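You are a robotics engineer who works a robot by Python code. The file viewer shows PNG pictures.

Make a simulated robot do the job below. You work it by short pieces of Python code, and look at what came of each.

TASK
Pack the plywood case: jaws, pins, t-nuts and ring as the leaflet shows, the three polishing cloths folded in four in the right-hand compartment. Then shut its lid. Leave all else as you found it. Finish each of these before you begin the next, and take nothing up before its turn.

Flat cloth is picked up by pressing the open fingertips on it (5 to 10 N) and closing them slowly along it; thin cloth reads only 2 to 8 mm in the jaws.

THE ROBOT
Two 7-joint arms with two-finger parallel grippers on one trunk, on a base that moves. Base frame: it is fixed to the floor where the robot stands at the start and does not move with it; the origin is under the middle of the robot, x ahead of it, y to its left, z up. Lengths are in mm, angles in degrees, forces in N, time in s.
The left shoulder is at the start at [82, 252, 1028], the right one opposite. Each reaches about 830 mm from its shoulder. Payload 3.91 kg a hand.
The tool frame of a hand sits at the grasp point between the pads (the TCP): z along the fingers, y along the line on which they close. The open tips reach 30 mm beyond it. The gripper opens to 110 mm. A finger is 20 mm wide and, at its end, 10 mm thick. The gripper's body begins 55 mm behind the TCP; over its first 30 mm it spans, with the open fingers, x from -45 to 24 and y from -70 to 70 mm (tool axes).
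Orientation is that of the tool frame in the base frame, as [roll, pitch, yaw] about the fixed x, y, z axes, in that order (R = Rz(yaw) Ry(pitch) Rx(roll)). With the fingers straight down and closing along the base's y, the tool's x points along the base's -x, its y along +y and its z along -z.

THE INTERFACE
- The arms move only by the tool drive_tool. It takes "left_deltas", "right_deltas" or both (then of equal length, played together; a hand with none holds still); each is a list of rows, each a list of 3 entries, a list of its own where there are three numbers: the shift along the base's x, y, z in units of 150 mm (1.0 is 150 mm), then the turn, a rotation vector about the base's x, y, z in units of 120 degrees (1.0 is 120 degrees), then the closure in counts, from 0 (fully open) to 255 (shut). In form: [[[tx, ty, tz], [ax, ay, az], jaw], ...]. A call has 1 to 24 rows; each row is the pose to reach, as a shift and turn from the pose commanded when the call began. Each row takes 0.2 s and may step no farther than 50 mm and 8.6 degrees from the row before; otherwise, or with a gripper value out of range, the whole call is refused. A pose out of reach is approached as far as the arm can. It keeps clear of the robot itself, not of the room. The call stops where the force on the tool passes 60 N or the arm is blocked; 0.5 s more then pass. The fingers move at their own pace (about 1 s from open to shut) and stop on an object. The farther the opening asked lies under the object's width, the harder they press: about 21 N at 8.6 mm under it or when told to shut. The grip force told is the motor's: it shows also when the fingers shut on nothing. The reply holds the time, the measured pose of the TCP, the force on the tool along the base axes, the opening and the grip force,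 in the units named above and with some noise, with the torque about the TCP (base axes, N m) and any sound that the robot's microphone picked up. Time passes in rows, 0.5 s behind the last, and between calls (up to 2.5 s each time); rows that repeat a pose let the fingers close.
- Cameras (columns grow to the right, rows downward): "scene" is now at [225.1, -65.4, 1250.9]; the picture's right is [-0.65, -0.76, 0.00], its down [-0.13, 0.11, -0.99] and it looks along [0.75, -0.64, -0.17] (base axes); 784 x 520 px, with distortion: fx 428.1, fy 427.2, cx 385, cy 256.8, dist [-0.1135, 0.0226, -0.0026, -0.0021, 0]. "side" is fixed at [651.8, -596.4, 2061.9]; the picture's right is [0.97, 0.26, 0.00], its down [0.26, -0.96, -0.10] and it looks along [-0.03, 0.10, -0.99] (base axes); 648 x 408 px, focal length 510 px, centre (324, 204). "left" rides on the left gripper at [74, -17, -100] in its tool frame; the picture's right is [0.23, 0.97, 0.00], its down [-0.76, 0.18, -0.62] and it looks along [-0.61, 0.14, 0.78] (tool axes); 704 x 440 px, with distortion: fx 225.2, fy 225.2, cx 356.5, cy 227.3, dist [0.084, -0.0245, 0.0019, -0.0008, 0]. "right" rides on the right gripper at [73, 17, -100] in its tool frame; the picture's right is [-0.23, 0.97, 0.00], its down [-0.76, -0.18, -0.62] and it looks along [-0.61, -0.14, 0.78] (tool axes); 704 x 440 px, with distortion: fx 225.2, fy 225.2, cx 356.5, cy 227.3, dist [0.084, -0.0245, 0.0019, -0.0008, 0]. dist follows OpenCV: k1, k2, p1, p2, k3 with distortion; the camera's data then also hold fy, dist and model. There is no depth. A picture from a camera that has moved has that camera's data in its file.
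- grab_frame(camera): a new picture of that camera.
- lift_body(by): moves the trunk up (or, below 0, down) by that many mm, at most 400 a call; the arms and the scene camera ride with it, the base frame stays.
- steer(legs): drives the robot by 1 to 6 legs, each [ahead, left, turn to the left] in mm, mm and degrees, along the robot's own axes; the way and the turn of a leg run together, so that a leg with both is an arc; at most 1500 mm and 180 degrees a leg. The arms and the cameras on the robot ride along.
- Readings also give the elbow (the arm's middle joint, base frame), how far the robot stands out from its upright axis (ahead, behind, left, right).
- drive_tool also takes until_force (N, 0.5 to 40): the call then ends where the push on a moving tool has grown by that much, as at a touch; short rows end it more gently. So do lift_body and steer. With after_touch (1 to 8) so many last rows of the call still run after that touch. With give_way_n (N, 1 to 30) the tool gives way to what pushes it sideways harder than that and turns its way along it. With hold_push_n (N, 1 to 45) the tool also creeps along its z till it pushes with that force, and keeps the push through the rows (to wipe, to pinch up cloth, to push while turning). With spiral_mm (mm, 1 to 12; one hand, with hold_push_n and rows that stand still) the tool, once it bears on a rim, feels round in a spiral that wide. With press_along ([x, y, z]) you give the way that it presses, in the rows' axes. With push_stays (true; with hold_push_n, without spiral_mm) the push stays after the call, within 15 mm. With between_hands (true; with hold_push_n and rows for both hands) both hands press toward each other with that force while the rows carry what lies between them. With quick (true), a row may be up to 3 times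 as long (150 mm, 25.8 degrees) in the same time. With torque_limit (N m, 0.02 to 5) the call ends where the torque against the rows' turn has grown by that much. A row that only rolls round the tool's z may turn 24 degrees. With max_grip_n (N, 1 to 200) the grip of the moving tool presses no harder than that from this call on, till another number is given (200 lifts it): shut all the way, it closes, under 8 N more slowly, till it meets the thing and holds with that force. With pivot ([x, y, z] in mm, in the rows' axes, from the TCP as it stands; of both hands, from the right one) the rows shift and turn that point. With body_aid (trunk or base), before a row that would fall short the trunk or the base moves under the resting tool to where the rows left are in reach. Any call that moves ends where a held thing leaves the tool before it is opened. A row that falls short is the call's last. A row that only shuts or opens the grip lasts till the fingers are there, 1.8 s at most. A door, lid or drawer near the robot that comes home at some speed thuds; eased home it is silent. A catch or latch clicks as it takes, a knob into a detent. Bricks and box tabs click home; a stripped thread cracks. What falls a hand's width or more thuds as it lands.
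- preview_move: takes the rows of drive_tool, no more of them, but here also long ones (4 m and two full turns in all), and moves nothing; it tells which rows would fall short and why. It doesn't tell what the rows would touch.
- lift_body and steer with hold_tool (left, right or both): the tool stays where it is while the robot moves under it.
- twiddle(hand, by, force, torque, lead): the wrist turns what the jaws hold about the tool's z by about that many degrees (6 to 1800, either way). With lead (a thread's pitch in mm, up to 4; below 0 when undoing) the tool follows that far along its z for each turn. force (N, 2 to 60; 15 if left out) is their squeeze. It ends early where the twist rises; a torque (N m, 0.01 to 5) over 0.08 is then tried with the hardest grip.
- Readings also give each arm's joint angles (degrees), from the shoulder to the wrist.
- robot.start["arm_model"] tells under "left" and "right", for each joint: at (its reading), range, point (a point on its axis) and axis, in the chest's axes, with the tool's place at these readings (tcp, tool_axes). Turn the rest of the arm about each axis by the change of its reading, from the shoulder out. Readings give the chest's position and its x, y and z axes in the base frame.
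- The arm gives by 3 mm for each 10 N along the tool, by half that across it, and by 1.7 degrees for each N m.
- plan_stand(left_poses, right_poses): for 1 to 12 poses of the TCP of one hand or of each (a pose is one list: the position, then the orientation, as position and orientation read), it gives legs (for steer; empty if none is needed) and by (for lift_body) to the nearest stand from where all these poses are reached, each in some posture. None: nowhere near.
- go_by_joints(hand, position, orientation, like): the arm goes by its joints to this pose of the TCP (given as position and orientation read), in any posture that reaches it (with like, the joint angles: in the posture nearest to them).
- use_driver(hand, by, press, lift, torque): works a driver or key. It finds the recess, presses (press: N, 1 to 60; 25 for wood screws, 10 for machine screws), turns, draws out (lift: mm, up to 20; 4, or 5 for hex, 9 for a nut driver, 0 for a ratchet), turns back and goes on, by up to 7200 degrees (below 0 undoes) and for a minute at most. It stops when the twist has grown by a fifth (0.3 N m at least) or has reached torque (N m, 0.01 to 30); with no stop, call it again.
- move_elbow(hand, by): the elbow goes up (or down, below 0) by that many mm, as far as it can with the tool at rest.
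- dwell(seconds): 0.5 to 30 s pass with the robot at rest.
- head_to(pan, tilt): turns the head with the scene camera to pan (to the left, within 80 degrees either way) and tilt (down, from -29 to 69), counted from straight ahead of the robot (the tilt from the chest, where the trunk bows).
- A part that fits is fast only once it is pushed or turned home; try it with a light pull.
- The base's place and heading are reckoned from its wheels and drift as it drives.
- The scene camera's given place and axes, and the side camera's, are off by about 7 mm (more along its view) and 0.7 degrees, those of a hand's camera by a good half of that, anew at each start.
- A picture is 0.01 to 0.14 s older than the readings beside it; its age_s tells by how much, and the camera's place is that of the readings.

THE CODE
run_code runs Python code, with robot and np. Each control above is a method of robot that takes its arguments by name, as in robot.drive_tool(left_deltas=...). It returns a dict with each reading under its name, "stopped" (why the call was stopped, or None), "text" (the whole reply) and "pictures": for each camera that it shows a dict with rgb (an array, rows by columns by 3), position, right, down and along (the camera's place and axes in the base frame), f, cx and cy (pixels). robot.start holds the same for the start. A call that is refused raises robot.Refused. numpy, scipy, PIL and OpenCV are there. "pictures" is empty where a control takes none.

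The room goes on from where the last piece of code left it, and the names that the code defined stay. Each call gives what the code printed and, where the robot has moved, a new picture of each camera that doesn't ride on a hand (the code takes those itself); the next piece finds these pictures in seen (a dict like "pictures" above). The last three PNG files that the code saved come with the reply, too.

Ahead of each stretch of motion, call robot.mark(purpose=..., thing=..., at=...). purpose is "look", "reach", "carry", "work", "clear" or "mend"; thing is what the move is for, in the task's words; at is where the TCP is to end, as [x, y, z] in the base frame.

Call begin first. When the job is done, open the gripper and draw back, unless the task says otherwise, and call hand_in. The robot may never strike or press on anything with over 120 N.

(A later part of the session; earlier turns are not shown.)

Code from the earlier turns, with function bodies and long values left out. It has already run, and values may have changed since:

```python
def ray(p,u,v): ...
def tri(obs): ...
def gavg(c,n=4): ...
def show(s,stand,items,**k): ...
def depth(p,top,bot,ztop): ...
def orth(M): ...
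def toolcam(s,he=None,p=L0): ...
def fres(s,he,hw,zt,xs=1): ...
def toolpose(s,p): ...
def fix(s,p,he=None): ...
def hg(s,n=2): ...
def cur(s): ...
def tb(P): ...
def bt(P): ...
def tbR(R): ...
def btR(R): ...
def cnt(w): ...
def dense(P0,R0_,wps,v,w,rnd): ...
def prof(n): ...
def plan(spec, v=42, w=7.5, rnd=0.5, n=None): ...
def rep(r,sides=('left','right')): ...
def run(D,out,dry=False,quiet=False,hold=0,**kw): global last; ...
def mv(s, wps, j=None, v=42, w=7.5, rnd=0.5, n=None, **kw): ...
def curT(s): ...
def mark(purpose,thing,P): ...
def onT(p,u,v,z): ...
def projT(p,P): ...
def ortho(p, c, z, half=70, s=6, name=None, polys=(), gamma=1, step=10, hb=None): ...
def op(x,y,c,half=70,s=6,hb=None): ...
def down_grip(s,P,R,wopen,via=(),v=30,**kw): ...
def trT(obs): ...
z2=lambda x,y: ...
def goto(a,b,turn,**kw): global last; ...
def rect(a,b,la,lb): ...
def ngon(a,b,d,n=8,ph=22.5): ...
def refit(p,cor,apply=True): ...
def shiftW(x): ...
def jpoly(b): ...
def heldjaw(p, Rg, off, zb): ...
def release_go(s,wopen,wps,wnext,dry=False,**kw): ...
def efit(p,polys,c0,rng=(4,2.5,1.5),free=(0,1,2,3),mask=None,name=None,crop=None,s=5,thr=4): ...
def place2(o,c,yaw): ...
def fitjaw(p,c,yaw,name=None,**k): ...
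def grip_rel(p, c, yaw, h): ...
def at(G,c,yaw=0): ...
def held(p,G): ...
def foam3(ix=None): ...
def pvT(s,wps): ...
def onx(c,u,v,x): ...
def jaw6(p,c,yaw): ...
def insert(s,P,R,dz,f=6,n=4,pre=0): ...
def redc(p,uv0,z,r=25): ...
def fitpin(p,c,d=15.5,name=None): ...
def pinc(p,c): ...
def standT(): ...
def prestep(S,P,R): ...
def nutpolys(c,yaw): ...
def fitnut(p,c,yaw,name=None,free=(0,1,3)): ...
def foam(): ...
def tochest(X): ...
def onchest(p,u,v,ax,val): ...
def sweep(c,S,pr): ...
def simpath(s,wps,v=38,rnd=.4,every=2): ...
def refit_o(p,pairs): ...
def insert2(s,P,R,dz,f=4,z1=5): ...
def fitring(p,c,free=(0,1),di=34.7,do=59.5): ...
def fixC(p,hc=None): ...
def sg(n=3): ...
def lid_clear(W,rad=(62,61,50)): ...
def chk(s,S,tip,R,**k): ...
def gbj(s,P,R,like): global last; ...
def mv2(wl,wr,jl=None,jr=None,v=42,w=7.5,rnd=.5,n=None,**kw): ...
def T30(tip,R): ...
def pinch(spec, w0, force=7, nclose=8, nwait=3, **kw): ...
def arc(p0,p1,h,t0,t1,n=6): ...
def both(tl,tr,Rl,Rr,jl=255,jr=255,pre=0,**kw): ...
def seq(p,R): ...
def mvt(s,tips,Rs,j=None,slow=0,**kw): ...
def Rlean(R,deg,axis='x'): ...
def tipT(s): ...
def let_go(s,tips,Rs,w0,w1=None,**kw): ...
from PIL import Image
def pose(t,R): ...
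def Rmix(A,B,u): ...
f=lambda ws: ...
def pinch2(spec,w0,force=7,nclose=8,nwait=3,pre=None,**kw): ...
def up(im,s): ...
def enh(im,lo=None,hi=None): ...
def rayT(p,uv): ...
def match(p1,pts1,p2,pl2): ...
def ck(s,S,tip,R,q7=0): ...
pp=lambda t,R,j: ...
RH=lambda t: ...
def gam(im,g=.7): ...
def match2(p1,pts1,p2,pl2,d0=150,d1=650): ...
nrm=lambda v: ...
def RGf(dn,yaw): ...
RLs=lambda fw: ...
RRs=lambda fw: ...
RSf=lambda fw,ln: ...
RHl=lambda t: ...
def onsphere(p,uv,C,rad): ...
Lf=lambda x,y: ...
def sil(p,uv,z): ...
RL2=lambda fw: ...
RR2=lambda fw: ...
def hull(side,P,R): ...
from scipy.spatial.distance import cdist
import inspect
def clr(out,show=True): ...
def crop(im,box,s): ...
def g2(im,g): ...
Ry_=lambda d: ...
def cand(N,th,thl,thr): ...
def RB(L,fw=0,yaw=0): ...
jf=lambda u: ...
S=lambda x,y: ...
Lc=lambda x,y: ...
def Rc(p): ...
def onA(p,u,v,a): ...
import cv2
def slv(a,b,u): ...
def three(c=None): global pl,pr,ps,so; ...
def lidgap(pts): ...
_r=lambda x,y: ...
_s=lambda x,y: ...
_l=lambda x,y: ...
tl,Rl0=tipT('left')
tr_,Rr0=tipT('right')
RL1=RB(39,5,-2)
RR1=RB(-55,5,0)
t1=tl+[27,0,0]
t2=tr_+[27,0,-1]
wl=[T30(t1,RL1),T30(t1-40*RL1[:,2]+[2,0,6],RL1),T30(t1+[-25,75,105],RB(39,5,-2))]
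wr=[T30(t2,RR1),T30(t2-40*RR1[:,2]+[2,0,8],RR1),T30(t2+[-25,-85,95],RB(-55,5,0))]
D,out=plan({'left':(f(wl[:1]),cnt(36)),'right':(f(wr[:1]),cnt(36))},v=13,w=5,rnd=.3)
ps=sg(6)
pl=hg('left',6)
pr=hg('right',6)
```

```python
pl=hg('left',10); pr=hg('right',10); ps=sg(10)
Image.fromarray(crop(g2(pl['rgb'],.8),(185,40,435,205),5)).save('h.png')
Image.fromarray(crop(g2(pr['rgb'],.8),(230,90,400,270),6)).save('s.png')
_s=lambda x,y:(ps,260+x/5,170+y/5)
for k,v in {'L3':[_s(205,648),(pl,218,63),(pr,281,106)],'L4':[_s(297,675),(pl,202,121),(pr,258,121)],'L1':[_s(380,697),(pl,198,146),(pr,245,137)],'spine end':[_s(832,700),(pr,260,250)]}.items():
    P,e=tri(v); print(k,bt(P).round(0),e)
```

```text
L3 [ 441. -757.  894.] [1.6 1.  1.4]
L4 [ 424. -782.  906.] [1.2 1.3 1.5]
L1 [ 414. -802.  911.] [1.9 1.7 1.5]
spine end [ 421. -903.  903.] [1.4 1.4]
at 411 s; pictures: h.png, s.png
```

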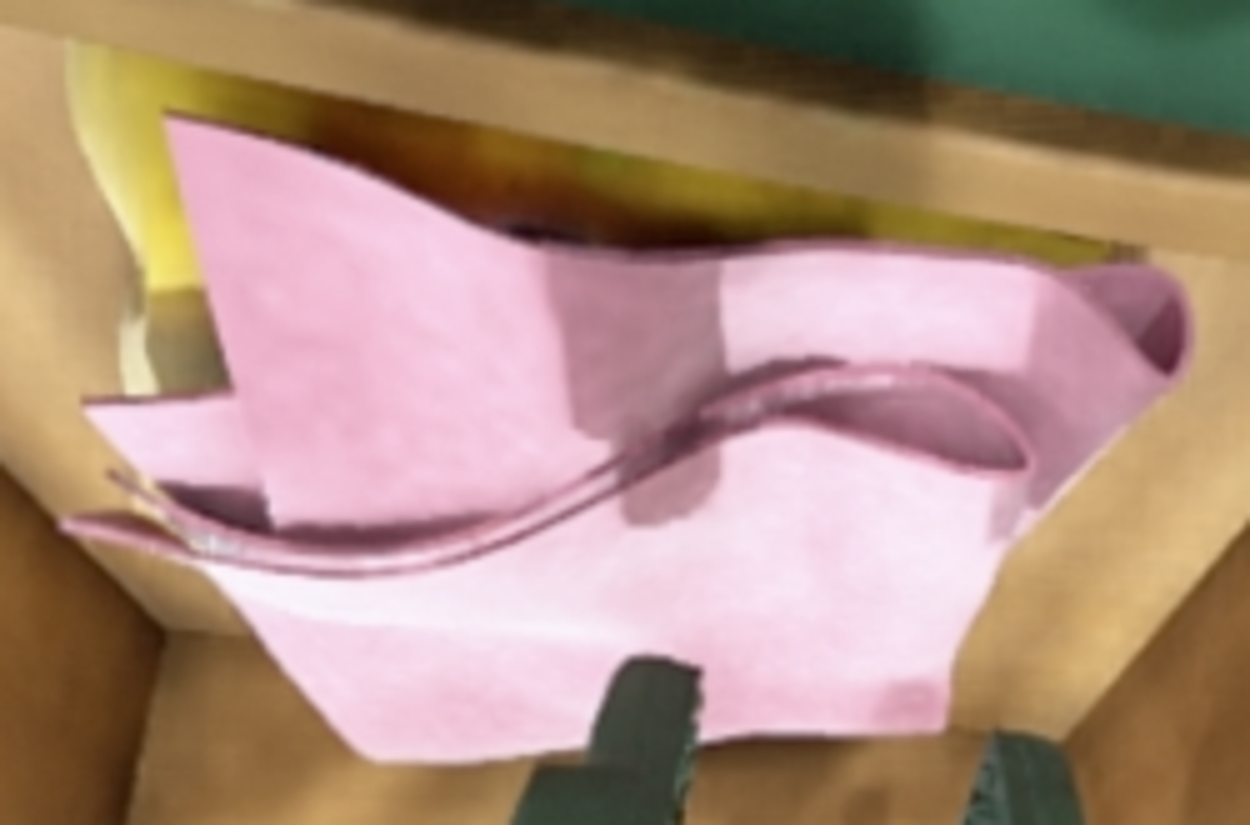

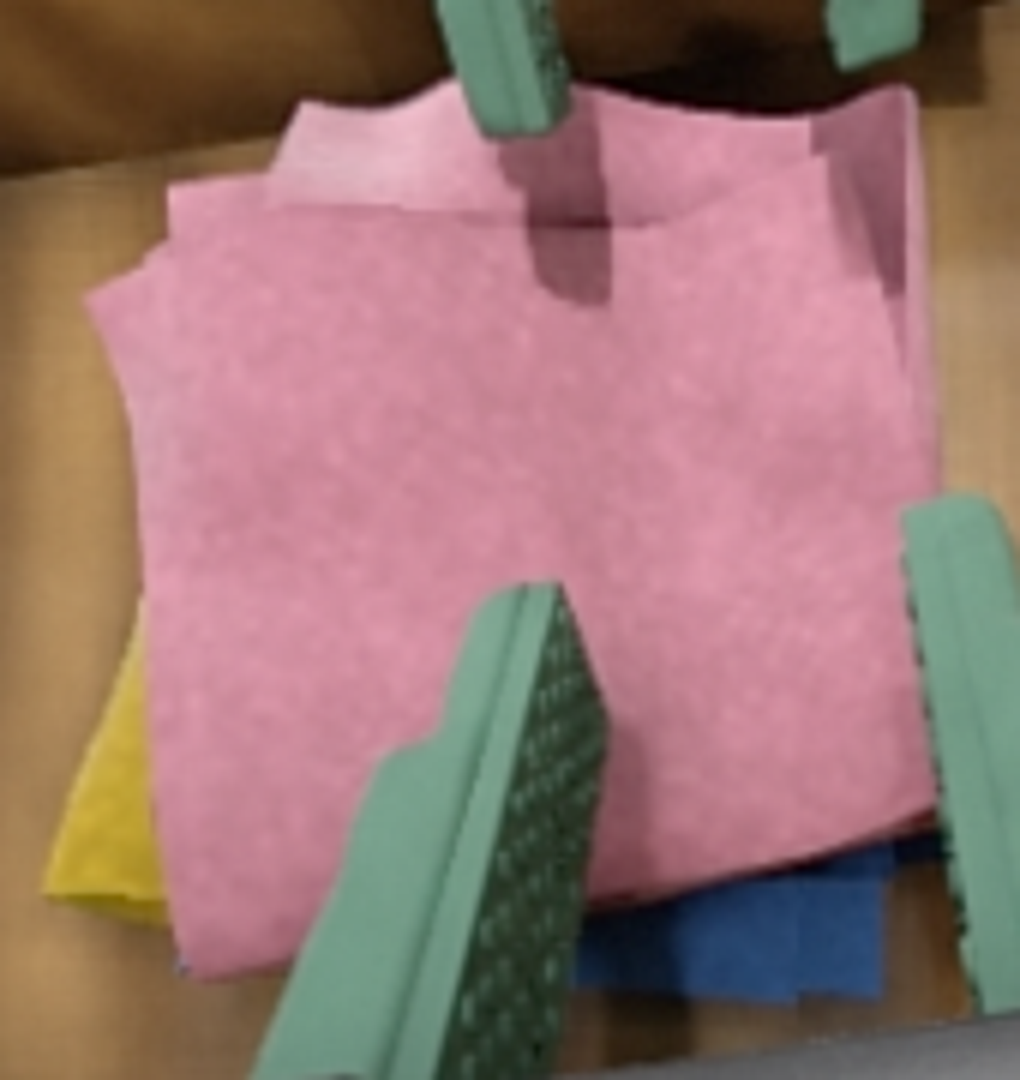

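```python
def onB(p,u,v,b):
    c=bt(p['position']); d=bt(np.array(p['position'])+ray(p,u,v))-c
    return c+d*(b-c[1])/d[1]
for (x,y),bb in [((62,525),-802),((200,562),-799),((370,575),-796),((520,530),-795),((650,460),-794),((780,418),-793),((1025,468),-788),((880,372),-790)]:
    print('side edge',onB(pl,185+x/5,40+y/5,bb).round(0))
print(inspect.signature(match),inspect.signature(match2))
from scipy.ndimage import gaussian_filter as gf
def tex(p,c,z,half=14,s=1.5,sl=(0,0)):
    g=np.arange(-half,half+.1,1/s); A_,B_=np.meshgrid(g,g,indexing='ij')
    P=np.c_[c[0]+A_.ravel(),c[1]+B_.ravel(),z+sl[0]*A_.ravel()+sl[1]*B_.ravel()]
    uv=np.array(projT(p,P)).reshape(A_.shape+(2,)).astype(np.float32)
    im=cv2.remap(p['rgb'].astype(np.float32).mean(2),uv[...,0],uv[...,1],cv2.INTER_CUBIC)
    im=gf(im,1.2)-gf(im,5); return (im-im.mean())/im.std()
pr=hg('right',16); ps=sg(16)
for c in [(435,-820),(435,-850),(455,-820),(455,-845),(475,-825),(435,-875)]:
    best=[]
    for z in np.arange(885,935,1.):
        for db in np.arange(-5,5.1,1):
            best.append(((tex(pr,c,z)*tex(ps,(c[0],c[1]+db),z)).mean(),z,db))
    best.sort(reverse=True); print(c,[(round(float(q),2),z,d) for q,z,d in best[:3]])
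```

```text
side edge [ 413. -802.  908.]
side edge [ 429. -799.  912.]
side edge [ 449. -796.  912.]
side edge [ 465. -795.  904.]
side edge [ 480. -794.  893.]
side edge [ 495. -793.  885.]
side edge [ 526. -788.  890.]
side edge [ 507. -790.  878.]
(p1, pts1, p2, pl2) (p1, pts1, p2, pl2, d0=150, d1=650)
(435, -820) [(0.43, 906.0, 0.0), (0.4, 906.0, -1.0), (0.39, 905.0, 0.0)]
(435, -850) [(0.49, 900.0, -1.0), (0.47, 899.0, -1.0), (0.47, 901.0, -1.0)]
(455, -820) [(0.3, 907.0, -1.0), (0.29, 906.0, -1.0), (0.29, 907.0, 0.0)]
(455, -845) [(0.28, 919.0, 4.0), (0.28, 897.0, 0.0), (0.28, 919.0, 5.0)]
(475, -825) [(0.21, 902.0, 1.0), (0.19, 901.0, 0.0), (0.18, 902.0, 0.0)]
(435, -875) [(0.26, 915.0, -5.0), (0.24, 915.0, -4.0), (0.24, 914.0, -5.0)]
at 411 s; pictures: none, as the robot has not moved
```

```python
tl,Rl0=tipT('left'); tr_,Rr0=tipT('right')
RT_=RB(24,0,-4)
wl=[T30(tl+[-22,-10,8],Rmix(Rl0,RT_,.4)),T30((447,-845,926),RT_),T30((445,-847,899),RT_)]
wr=[T30(tr_-40*Rr0[:,2]+[0,0,10],Rr0),T30(tr_+[-25,-85,75],Rr0),T30(tr_+[-45,-115,115],Rr0)]
D,out=plan({'left':(f(wl),255),'right':(f(wr),cnt(36))},v=24,w=6,rnd=.4)
clr(out)
for (Pl,Rl,jl),(Pr,Rr,jr) in zip(out['left'],out['right']):
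    a=(bt(Pl)+30*btR(Rl)[:,2]);b=(bt(Pr)+30*btR(Rr)[:,2]);hl=hull('left',bt(Pl),btR(Rl));print(a.round(0),b.round(0),lidgap(hl),lidgap(hull('right',bt(Pr),btR(Rr))),hl[hl[:,2].argmin()].round(0))
r=run(D,out,dry=True)
if 'every row' in r['text']:
    mark('work','pink polishing cloth',wl[-1][0])
    r=run(D,out)
    ps=sg(6); pl=hg('left',6)
    Image.fromarray(pl['rgb'].astype(np.uint8)).save('h.png')
    Image.fromarray(crop(g2(ps['rgb'],.7),(260,170,490,360),5)).save('s.png')
```

```text
[148 153 162 167 172 180 192 212 225 230]
[ 504. -802.  927.] [ 503. -885.  940.] 21 25 [ 471. -658.  954.]
[ 497. -806.  930.] [ 502. -895.  949.] 28 33 [ 465. -662.  961.]
[ 485. -812.  933.] [ 501. -911.  965.] 39 98 [ 455. -670.  972.]
[ 475. -820.  932.] [ 495. -927.  979.] 49 None [ 446. -680.  979.]
[ 465. -828.  930.] [ 488. -944.  993.] 57 None [ 437. -690.  983.]
[ 456. -837.  927.] [ 481. -960. 1006.] 65 None [ 429. -701.  986.]
[ 449. -844.  922.] [ 473. -974. 1022.] 70 None [ 423. -709.  984.]
[ 446. -846.  910.] [ 465. -987. 1038.] 69 None [ 420. -712.  974.]
[ 445. -847.  902.] [ 460. -995. 1048.] 68 None [ 419. -713.  966.]
[ 445. -847.  899.] [ 458. -997. 1052.] 67 None [ 419. -713.  963.]
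10 rows: every row is in reach
t 413.7 stopped None []
  left T [ 445.9 -832.9  925.3] F [0.0, 0.1, -0.5] M [-0.04, 0.01, 0.01] w 0.0 g 15.7 q [122.4, 26.2, -106.5, 97.5, -74.1, 53.9, 150.3] elb [ 320. -486. 1173.]
  right T [  456.7 -1021.4  1069.3] F [0.4, -0.2, 0.3] M [0.02, 0.02, 0.04] w 36.1 g 0.0 q [107.6, 57.1, -73.4, 104.1, -54.2, 58.9, -53.8] elb [  216. -1375.  1125.]
at 414 s; pictures: scene, side, h.png, s.png
```

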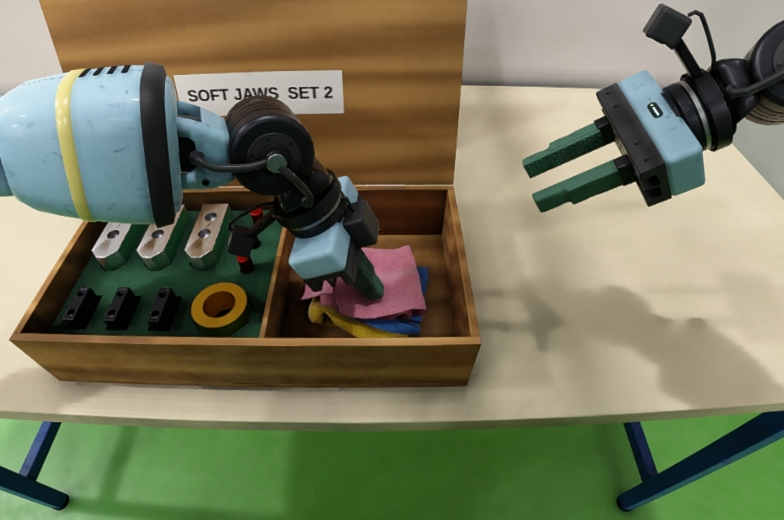

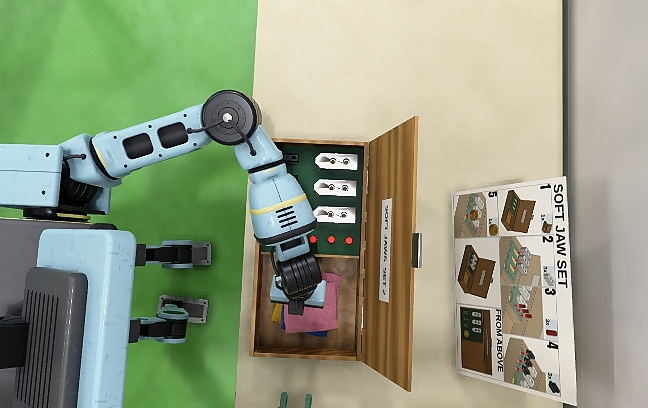

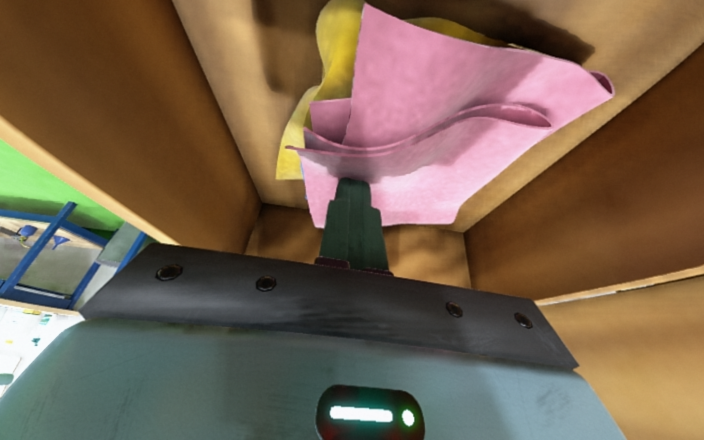

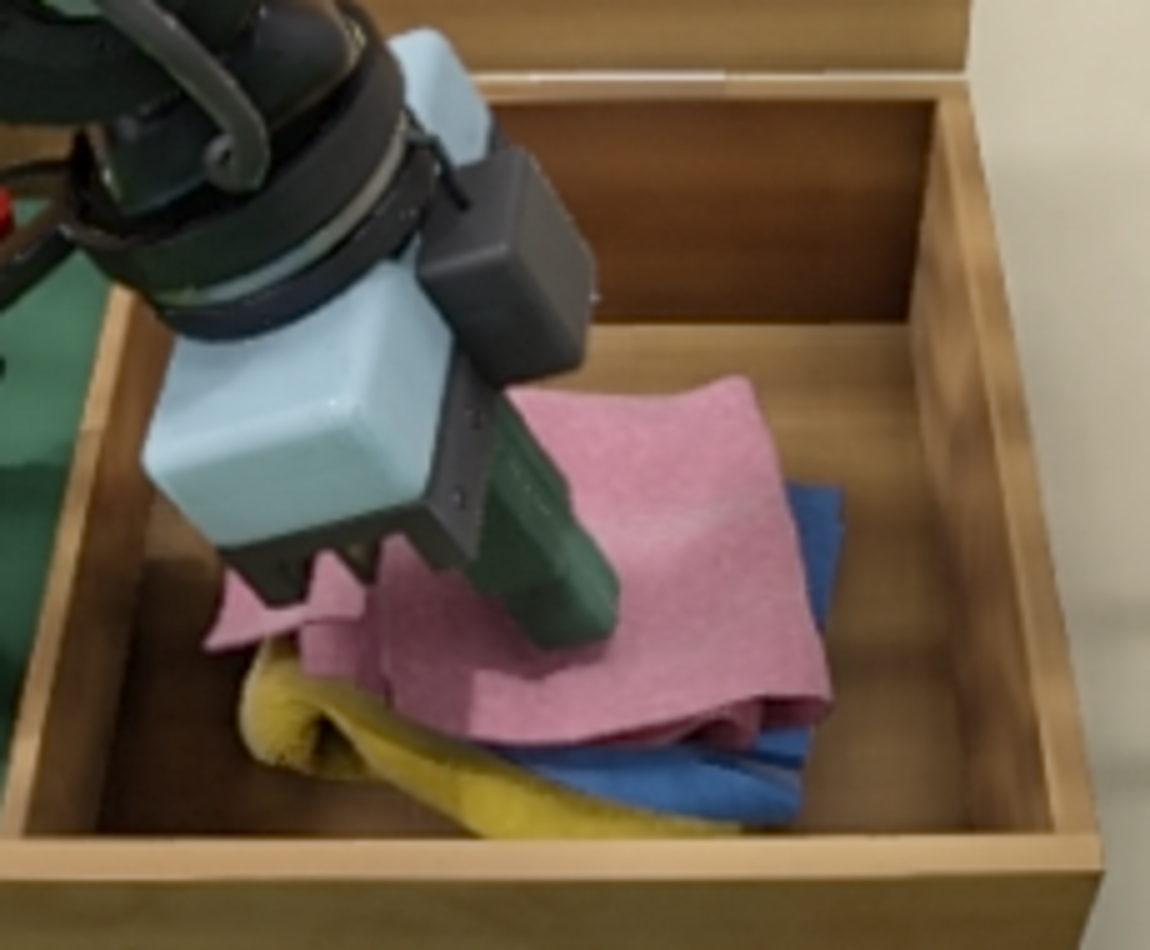

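```python
tl,Rl0=tipT('left')
D,out=plan({'left':(f([T30(tl+[9,22,0],Rl0)]),255)},v=9,w=6,rnd=.4)
mark('work','pink polishing cloth',T30(tl+[9,22,0],Rl0)[0])
r=run(D,out)
ps=sg(6); pl=hg('left',6)
Image.fromarray(pl['rgb'].astype(np.uint8)).save('h.png')
Image.fromarray(crop(g2(ps['rgb'],.7),(260,170,490,360),5)).save('s.png')
```

```text
t 414.9 stopped None []
  left T [ 455.  -811.1  924.7] F [-0.1, -0.5, -0.5] M [-0.02, -0.01, 0.03] w 0.0 g 16.2 q [123.1, 28.7, -107.8, 96.8, -71.8, 53.9, 146.2] elb [ 315. -472. 1176.]
at 415 s; pictures: scene, side, h.png, s.png
```

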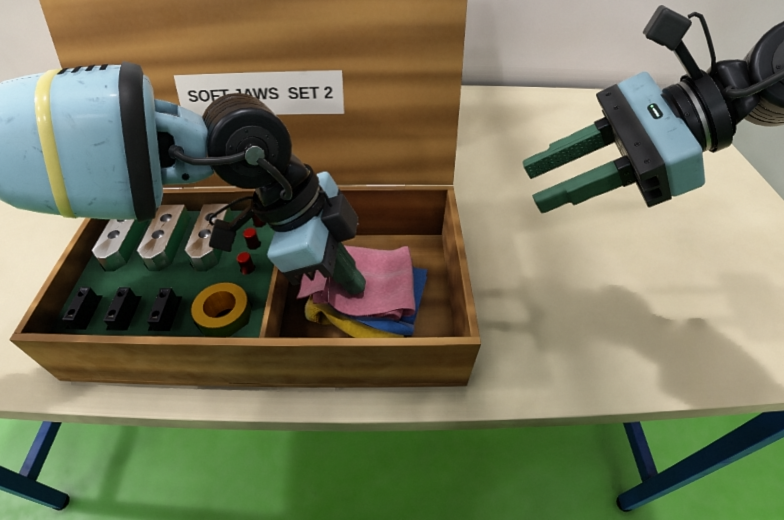

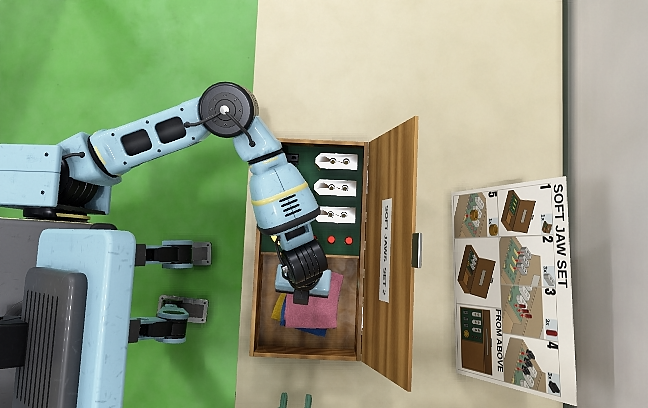

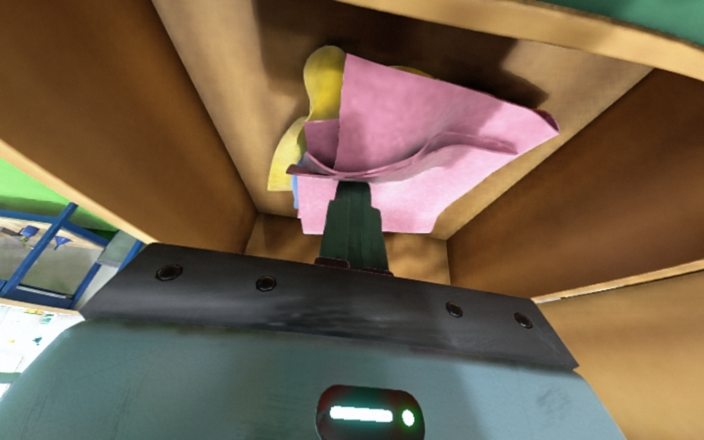

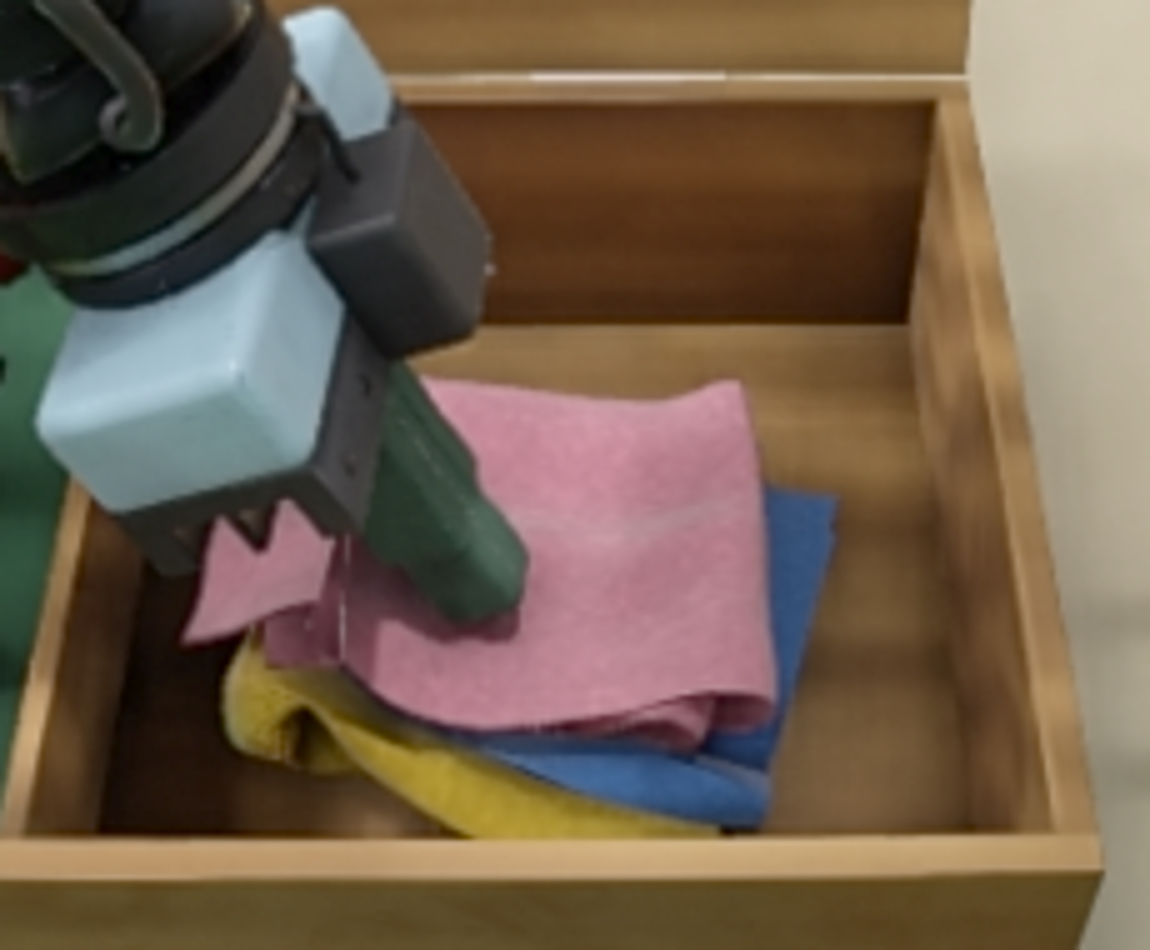

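```python
tl,Rl0=tipT('left')
wl=[T30(tl+[0,3,22],Rl0),T30(tl+[-4,16,48],Rl0)]
D,out=plan({'left':(f(wl),255)},v=24,w=6,rnd=.4)
mark('clear','pink polishing cloth',wl[-1][0])
r=run(D,out)
ps=sg(8); pl=hg('left',8)
Image.fromarray(crop(g2(pl['rgb'],.8),(230,30,530,240),4)).save('h.png')
Image.fromarray(crop(g2(ps['rgb'],.7),(260,170,490,360),5)).save('s.png')
```

```text
t 416.1 stopped None []
  left T [ 451.1 -795.4  973.1] F [0.1, 0.1, -0.8] M [-0.05, 0.02, 0.01] w 0.0 g 16.7 q [127.5, 32.1, -105.2, 99.6, -68.6, 58.6, 146.2] elb [ 303. -454. 1198.]
at 416 s; pictures: scene, side, h.png, s.png
```

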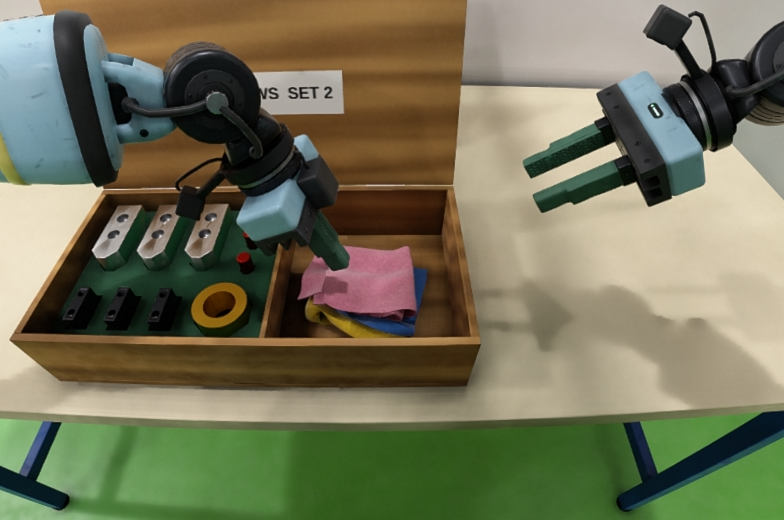

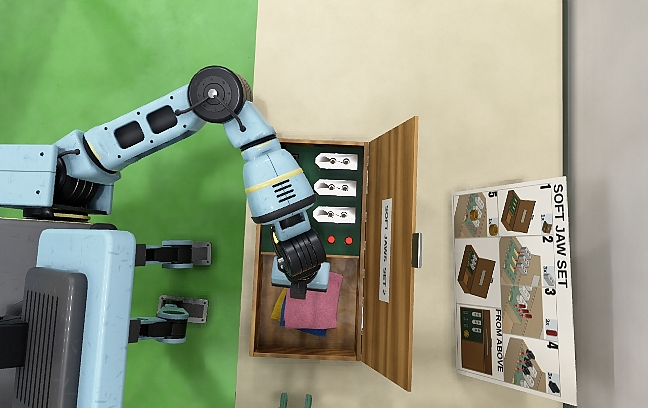

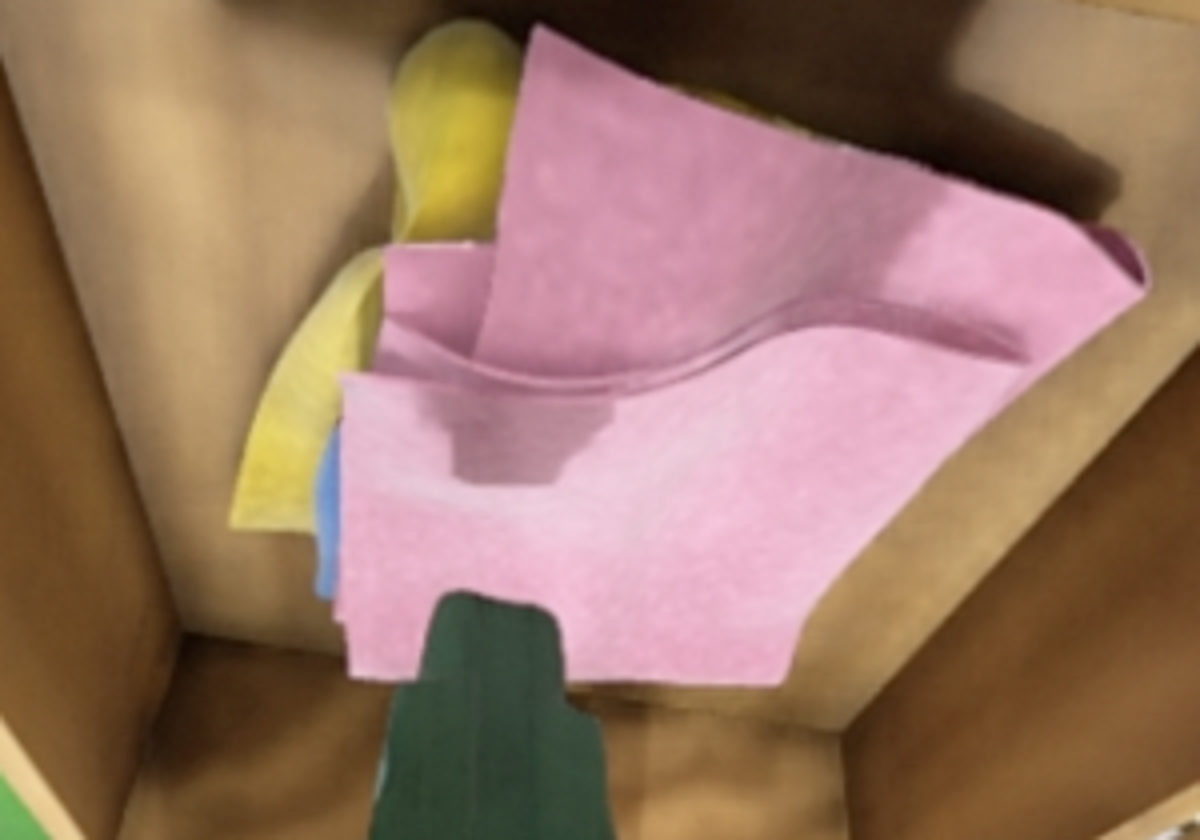

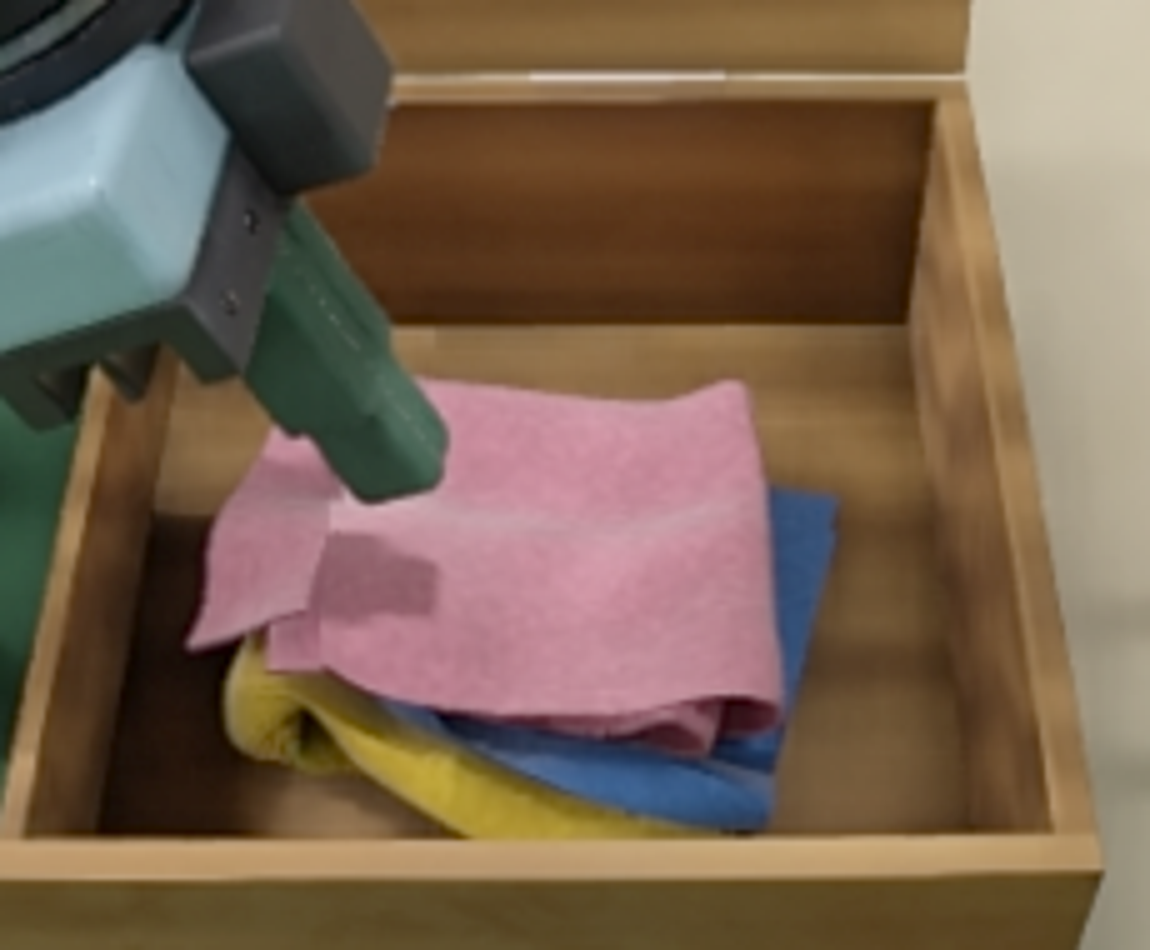

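```python
_s=lambda x,y:(ps,260+x/5,170+y/5); _l=lambda x,y:(pl,230+x/4,30+y/4)
Cn={}
for k,v in {'L3':[_s(188,650),_l(538,24)],'L4':[_s(268,670),_l(386,247)],'L2':[_s(322,668),_l(386,318)],'L1':[_s(342,672),_l(341,375)],'spine end':[_s(778,705),_l(350,678)]}.items():
    P,e=tri(v); Cn[k]=bt(P); print(k,bt(P).round(0),e)
X=np.array([Cn[k] for k in('L1','L2','L3','L4')]); print(cdist(X,X).round(0)); print(cdist(X[:,:2],X[:,:2]).round(0))
```

```text
L3 [ 445. -753.  888.] [0.1 0.1]
L4 [ 428. -776.  903.] [0.4 0.4]
L2 [ 428. -787.  903.] [1. 1.]
L1 [ 422. -793.  910.] [1. 1.]
spine end [ 419. -892.  902.] [0.5 0.5]
[[ 0. 11. 52. 20.]
 [11.  0. 42. 12.]
 [52. 42.  0. 33.]
 [20. 12. 33.  0.]]
[[ 0.  8. 47. 19.]
 [ 8.  0. 39. 12.]
 [47. 39.  0. 29.]
 [19. 12. 29.  0.]]
at 416 s; pictures: none, as the robot has not moved
```

```python
tl,Rl0=tipT('left')
pts=[(445,-836,920),(445,-835,902),(457,-823,900),(469,-810,896),(471,-806,918),(458,-795,948)]
wl=[T30(p_,Rl0) for p_ in pts]
rows=[(448,-818,938),(445,-834,918),(445,-835,903),(445,-835,901.5),(451,-829,901),(457,-823,900),(463,-816.5,898),(469,-810,896),(470,-809,897),(471,-807,915),(463,-800,938),(458,-795,948)]
D={'left':cur('left')}; out={'left':[pp(p_,Rl0,255) for p_ in rows]}
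print([ (lidgap(hull('left',bt(P),btR(R))),round(hull('left',bt(P),btR(R))[:,2].min())) for P,R,j in out['left']])
mark('work','pink polishing cloth',wl[3][0])
r=run(D,out)
ps=sg(8); pl=hg('left',8)
Image.fromarray(crop(g2(pl['rgb'],.8),(230,30,530,240),4)).save('h.png')
Image.fromarray(crop(g2(ps['rgb'],.7),(260,170,490,360),5)).save('s.png')
```

```text
[(75, 1001), (72, 981), (68, 966), (68, 965), (62, 964), (56, 963), (49, 961), (43, 959), (42, 960), (46, 978), (60, 1001), (68, 1011)]
t 418.9 stopped None []
  left T [ 457.9 -781.1  975.1] F [0.0, 0.0, -0.8] M [-0.05, 0.01, 0.02] w 0.0 g 16.5 q [126.8, 33.9, -104.2, 98.7, -68.4, 60.2, 144.0] elb [ 299. -445. 1195.]
at 419 s; pictures: scene, side, h.png, s.png
```

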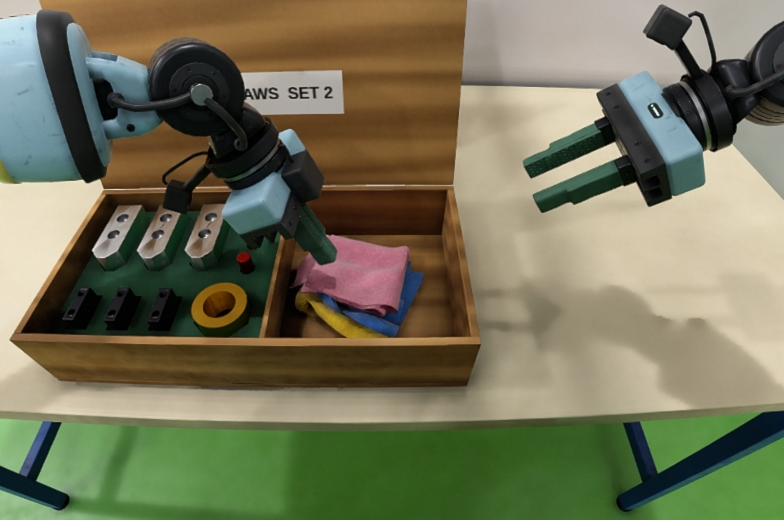

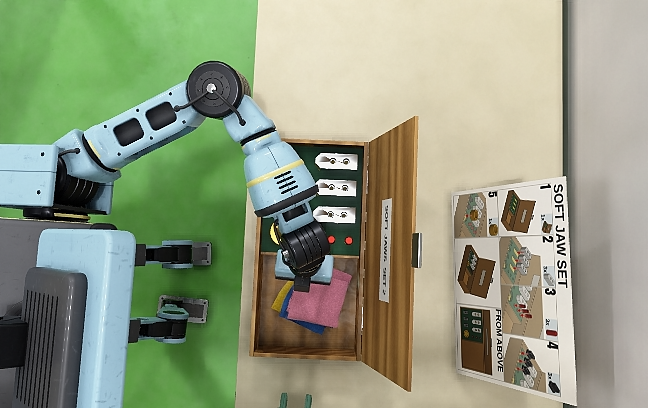

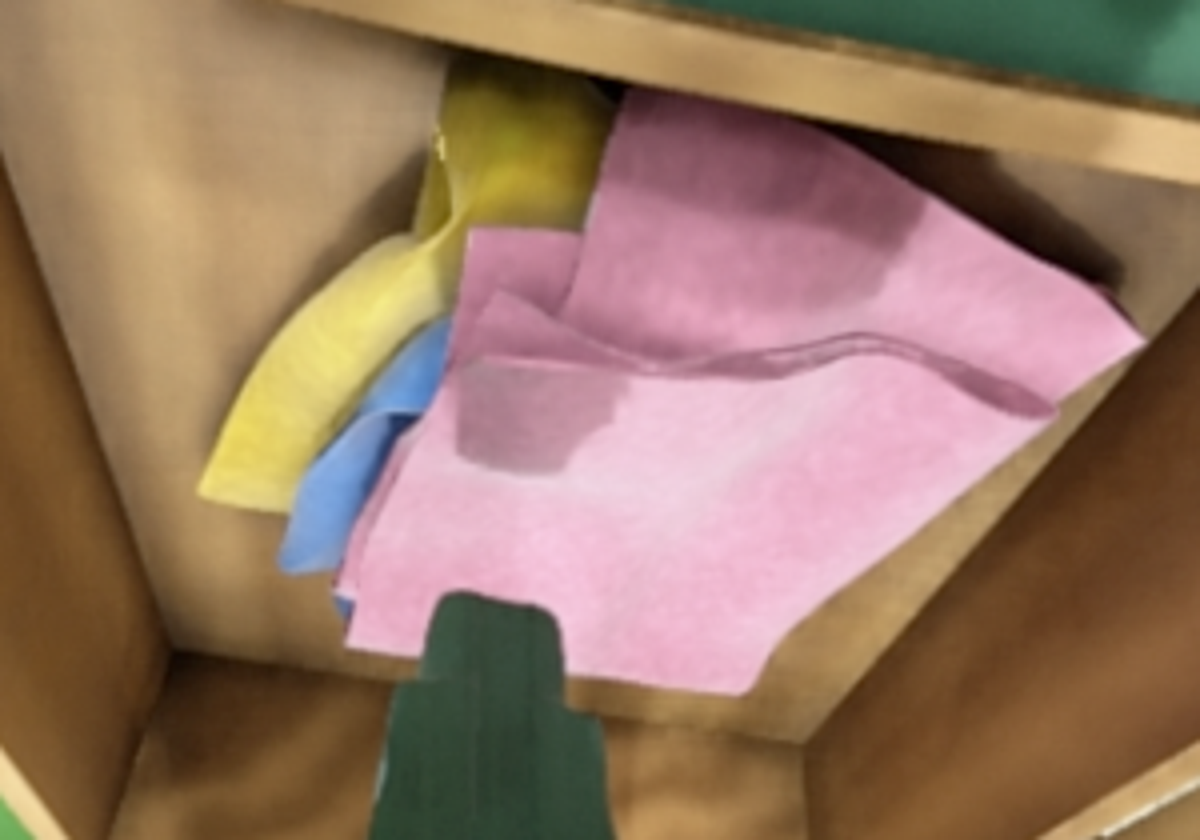

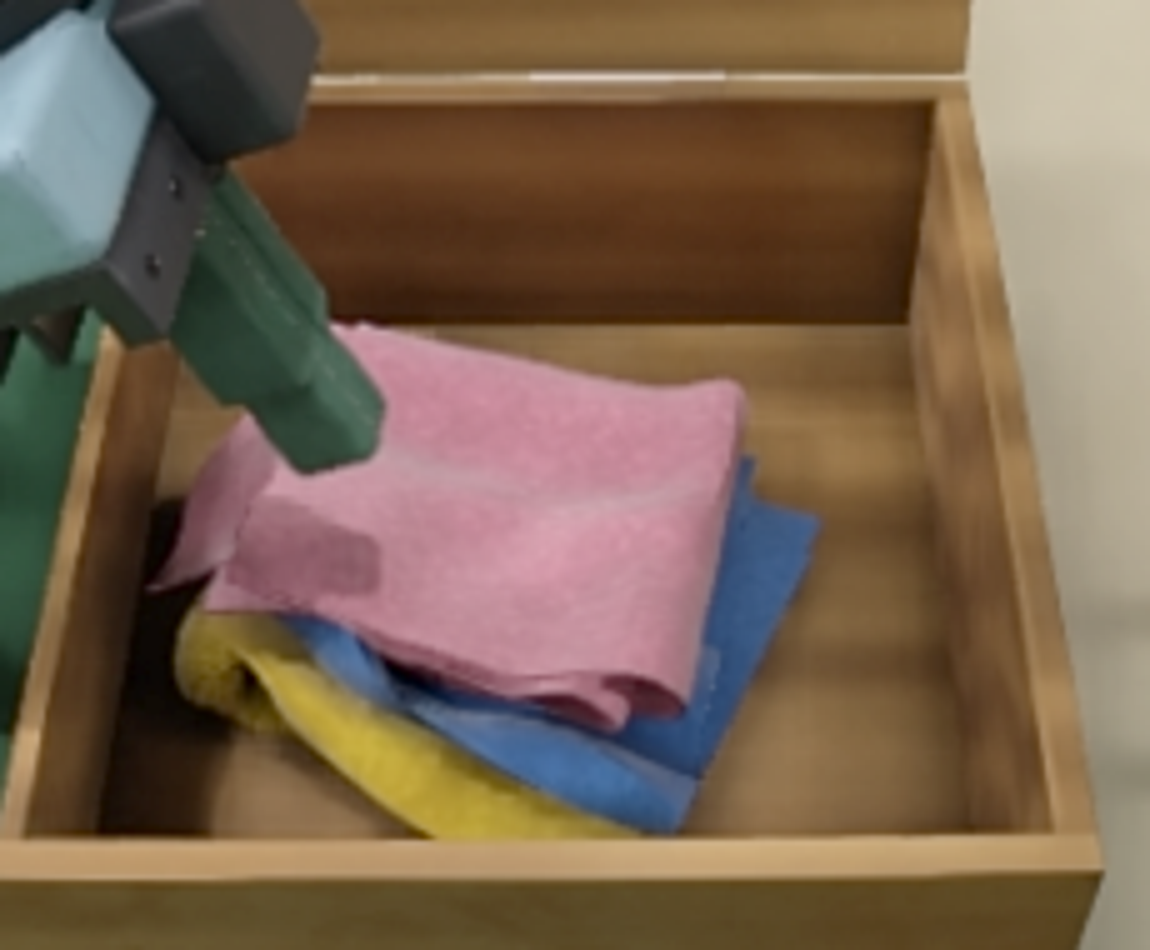

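```python
ps=sg(12)
Image.fromarray(crop(g2(ps['rgb'],.6),(280,240,360,320),12)).save('s.png')
P,e=tri([_s(205,610),_l(470,230)]); print('L4',bt(P).round(0),e)
for z in (880,885,890): print('L3',onT(ps,260+147/5,170+590/5,z).round(0))
for z in (902,906,910): print('L2',onT(pl,230+497/4,30+292/4,z).round(0),'L1',onT(pl,230+476/4,30+360/4,z).round(0))
pd=gavg('side')
Image.fromarray(crop(g2(pd['rgb'],.8),(245,240,375,365),8)).save('h.png')
```

```text
L4 [ 446. -758.  902.] [0.2 0.2]
L3 [ 468. -738.  880.]
L3 [ 465. -739.  885.]
L3 [ 461. -740.  890.]
L2 [ 451. -766.  902.] L1 [ 449. -779.  902.]
L2 [ 451. -764.  906.] L1 [ 449. -776.  906.]
L2 [ 451. -761.  910.] L1 [ 449. -772.  910.]
at 419 s; pictures: s.png, h.png
```

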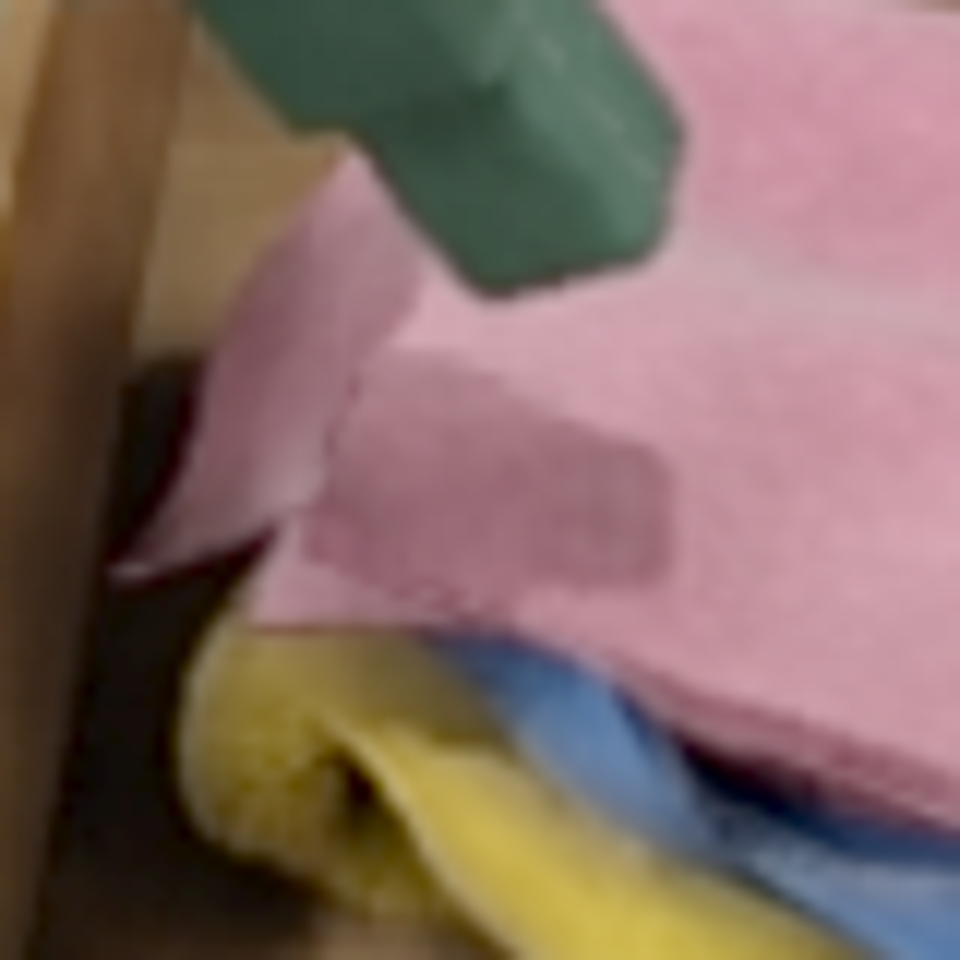

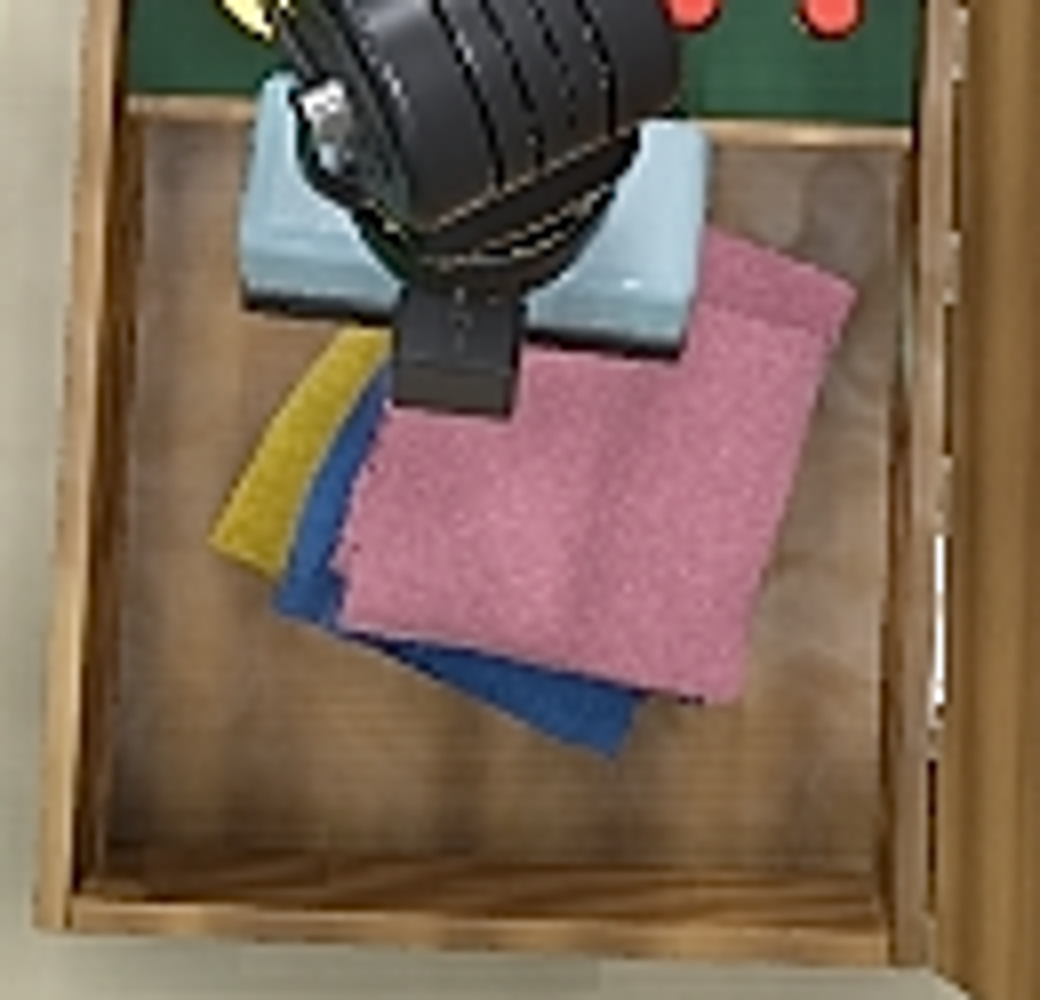

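```python
mark('look','lid',curT('left')[0])
last=robot.head_to(pan=6,tilt=31)
ps=sg(10)
Image.fromarray(ps['rgb'].astype(np.uint8)).resize((1176,780),Image.BICUBIC).save('s.png')
pd=gavg('side')
Image.fromarray(crop(g2(pd['rgb'],.8),(385,215,445,285),12)).save('h.png')
```

```text
at 420 s; pictures: scene, side, s.png, h.png
```

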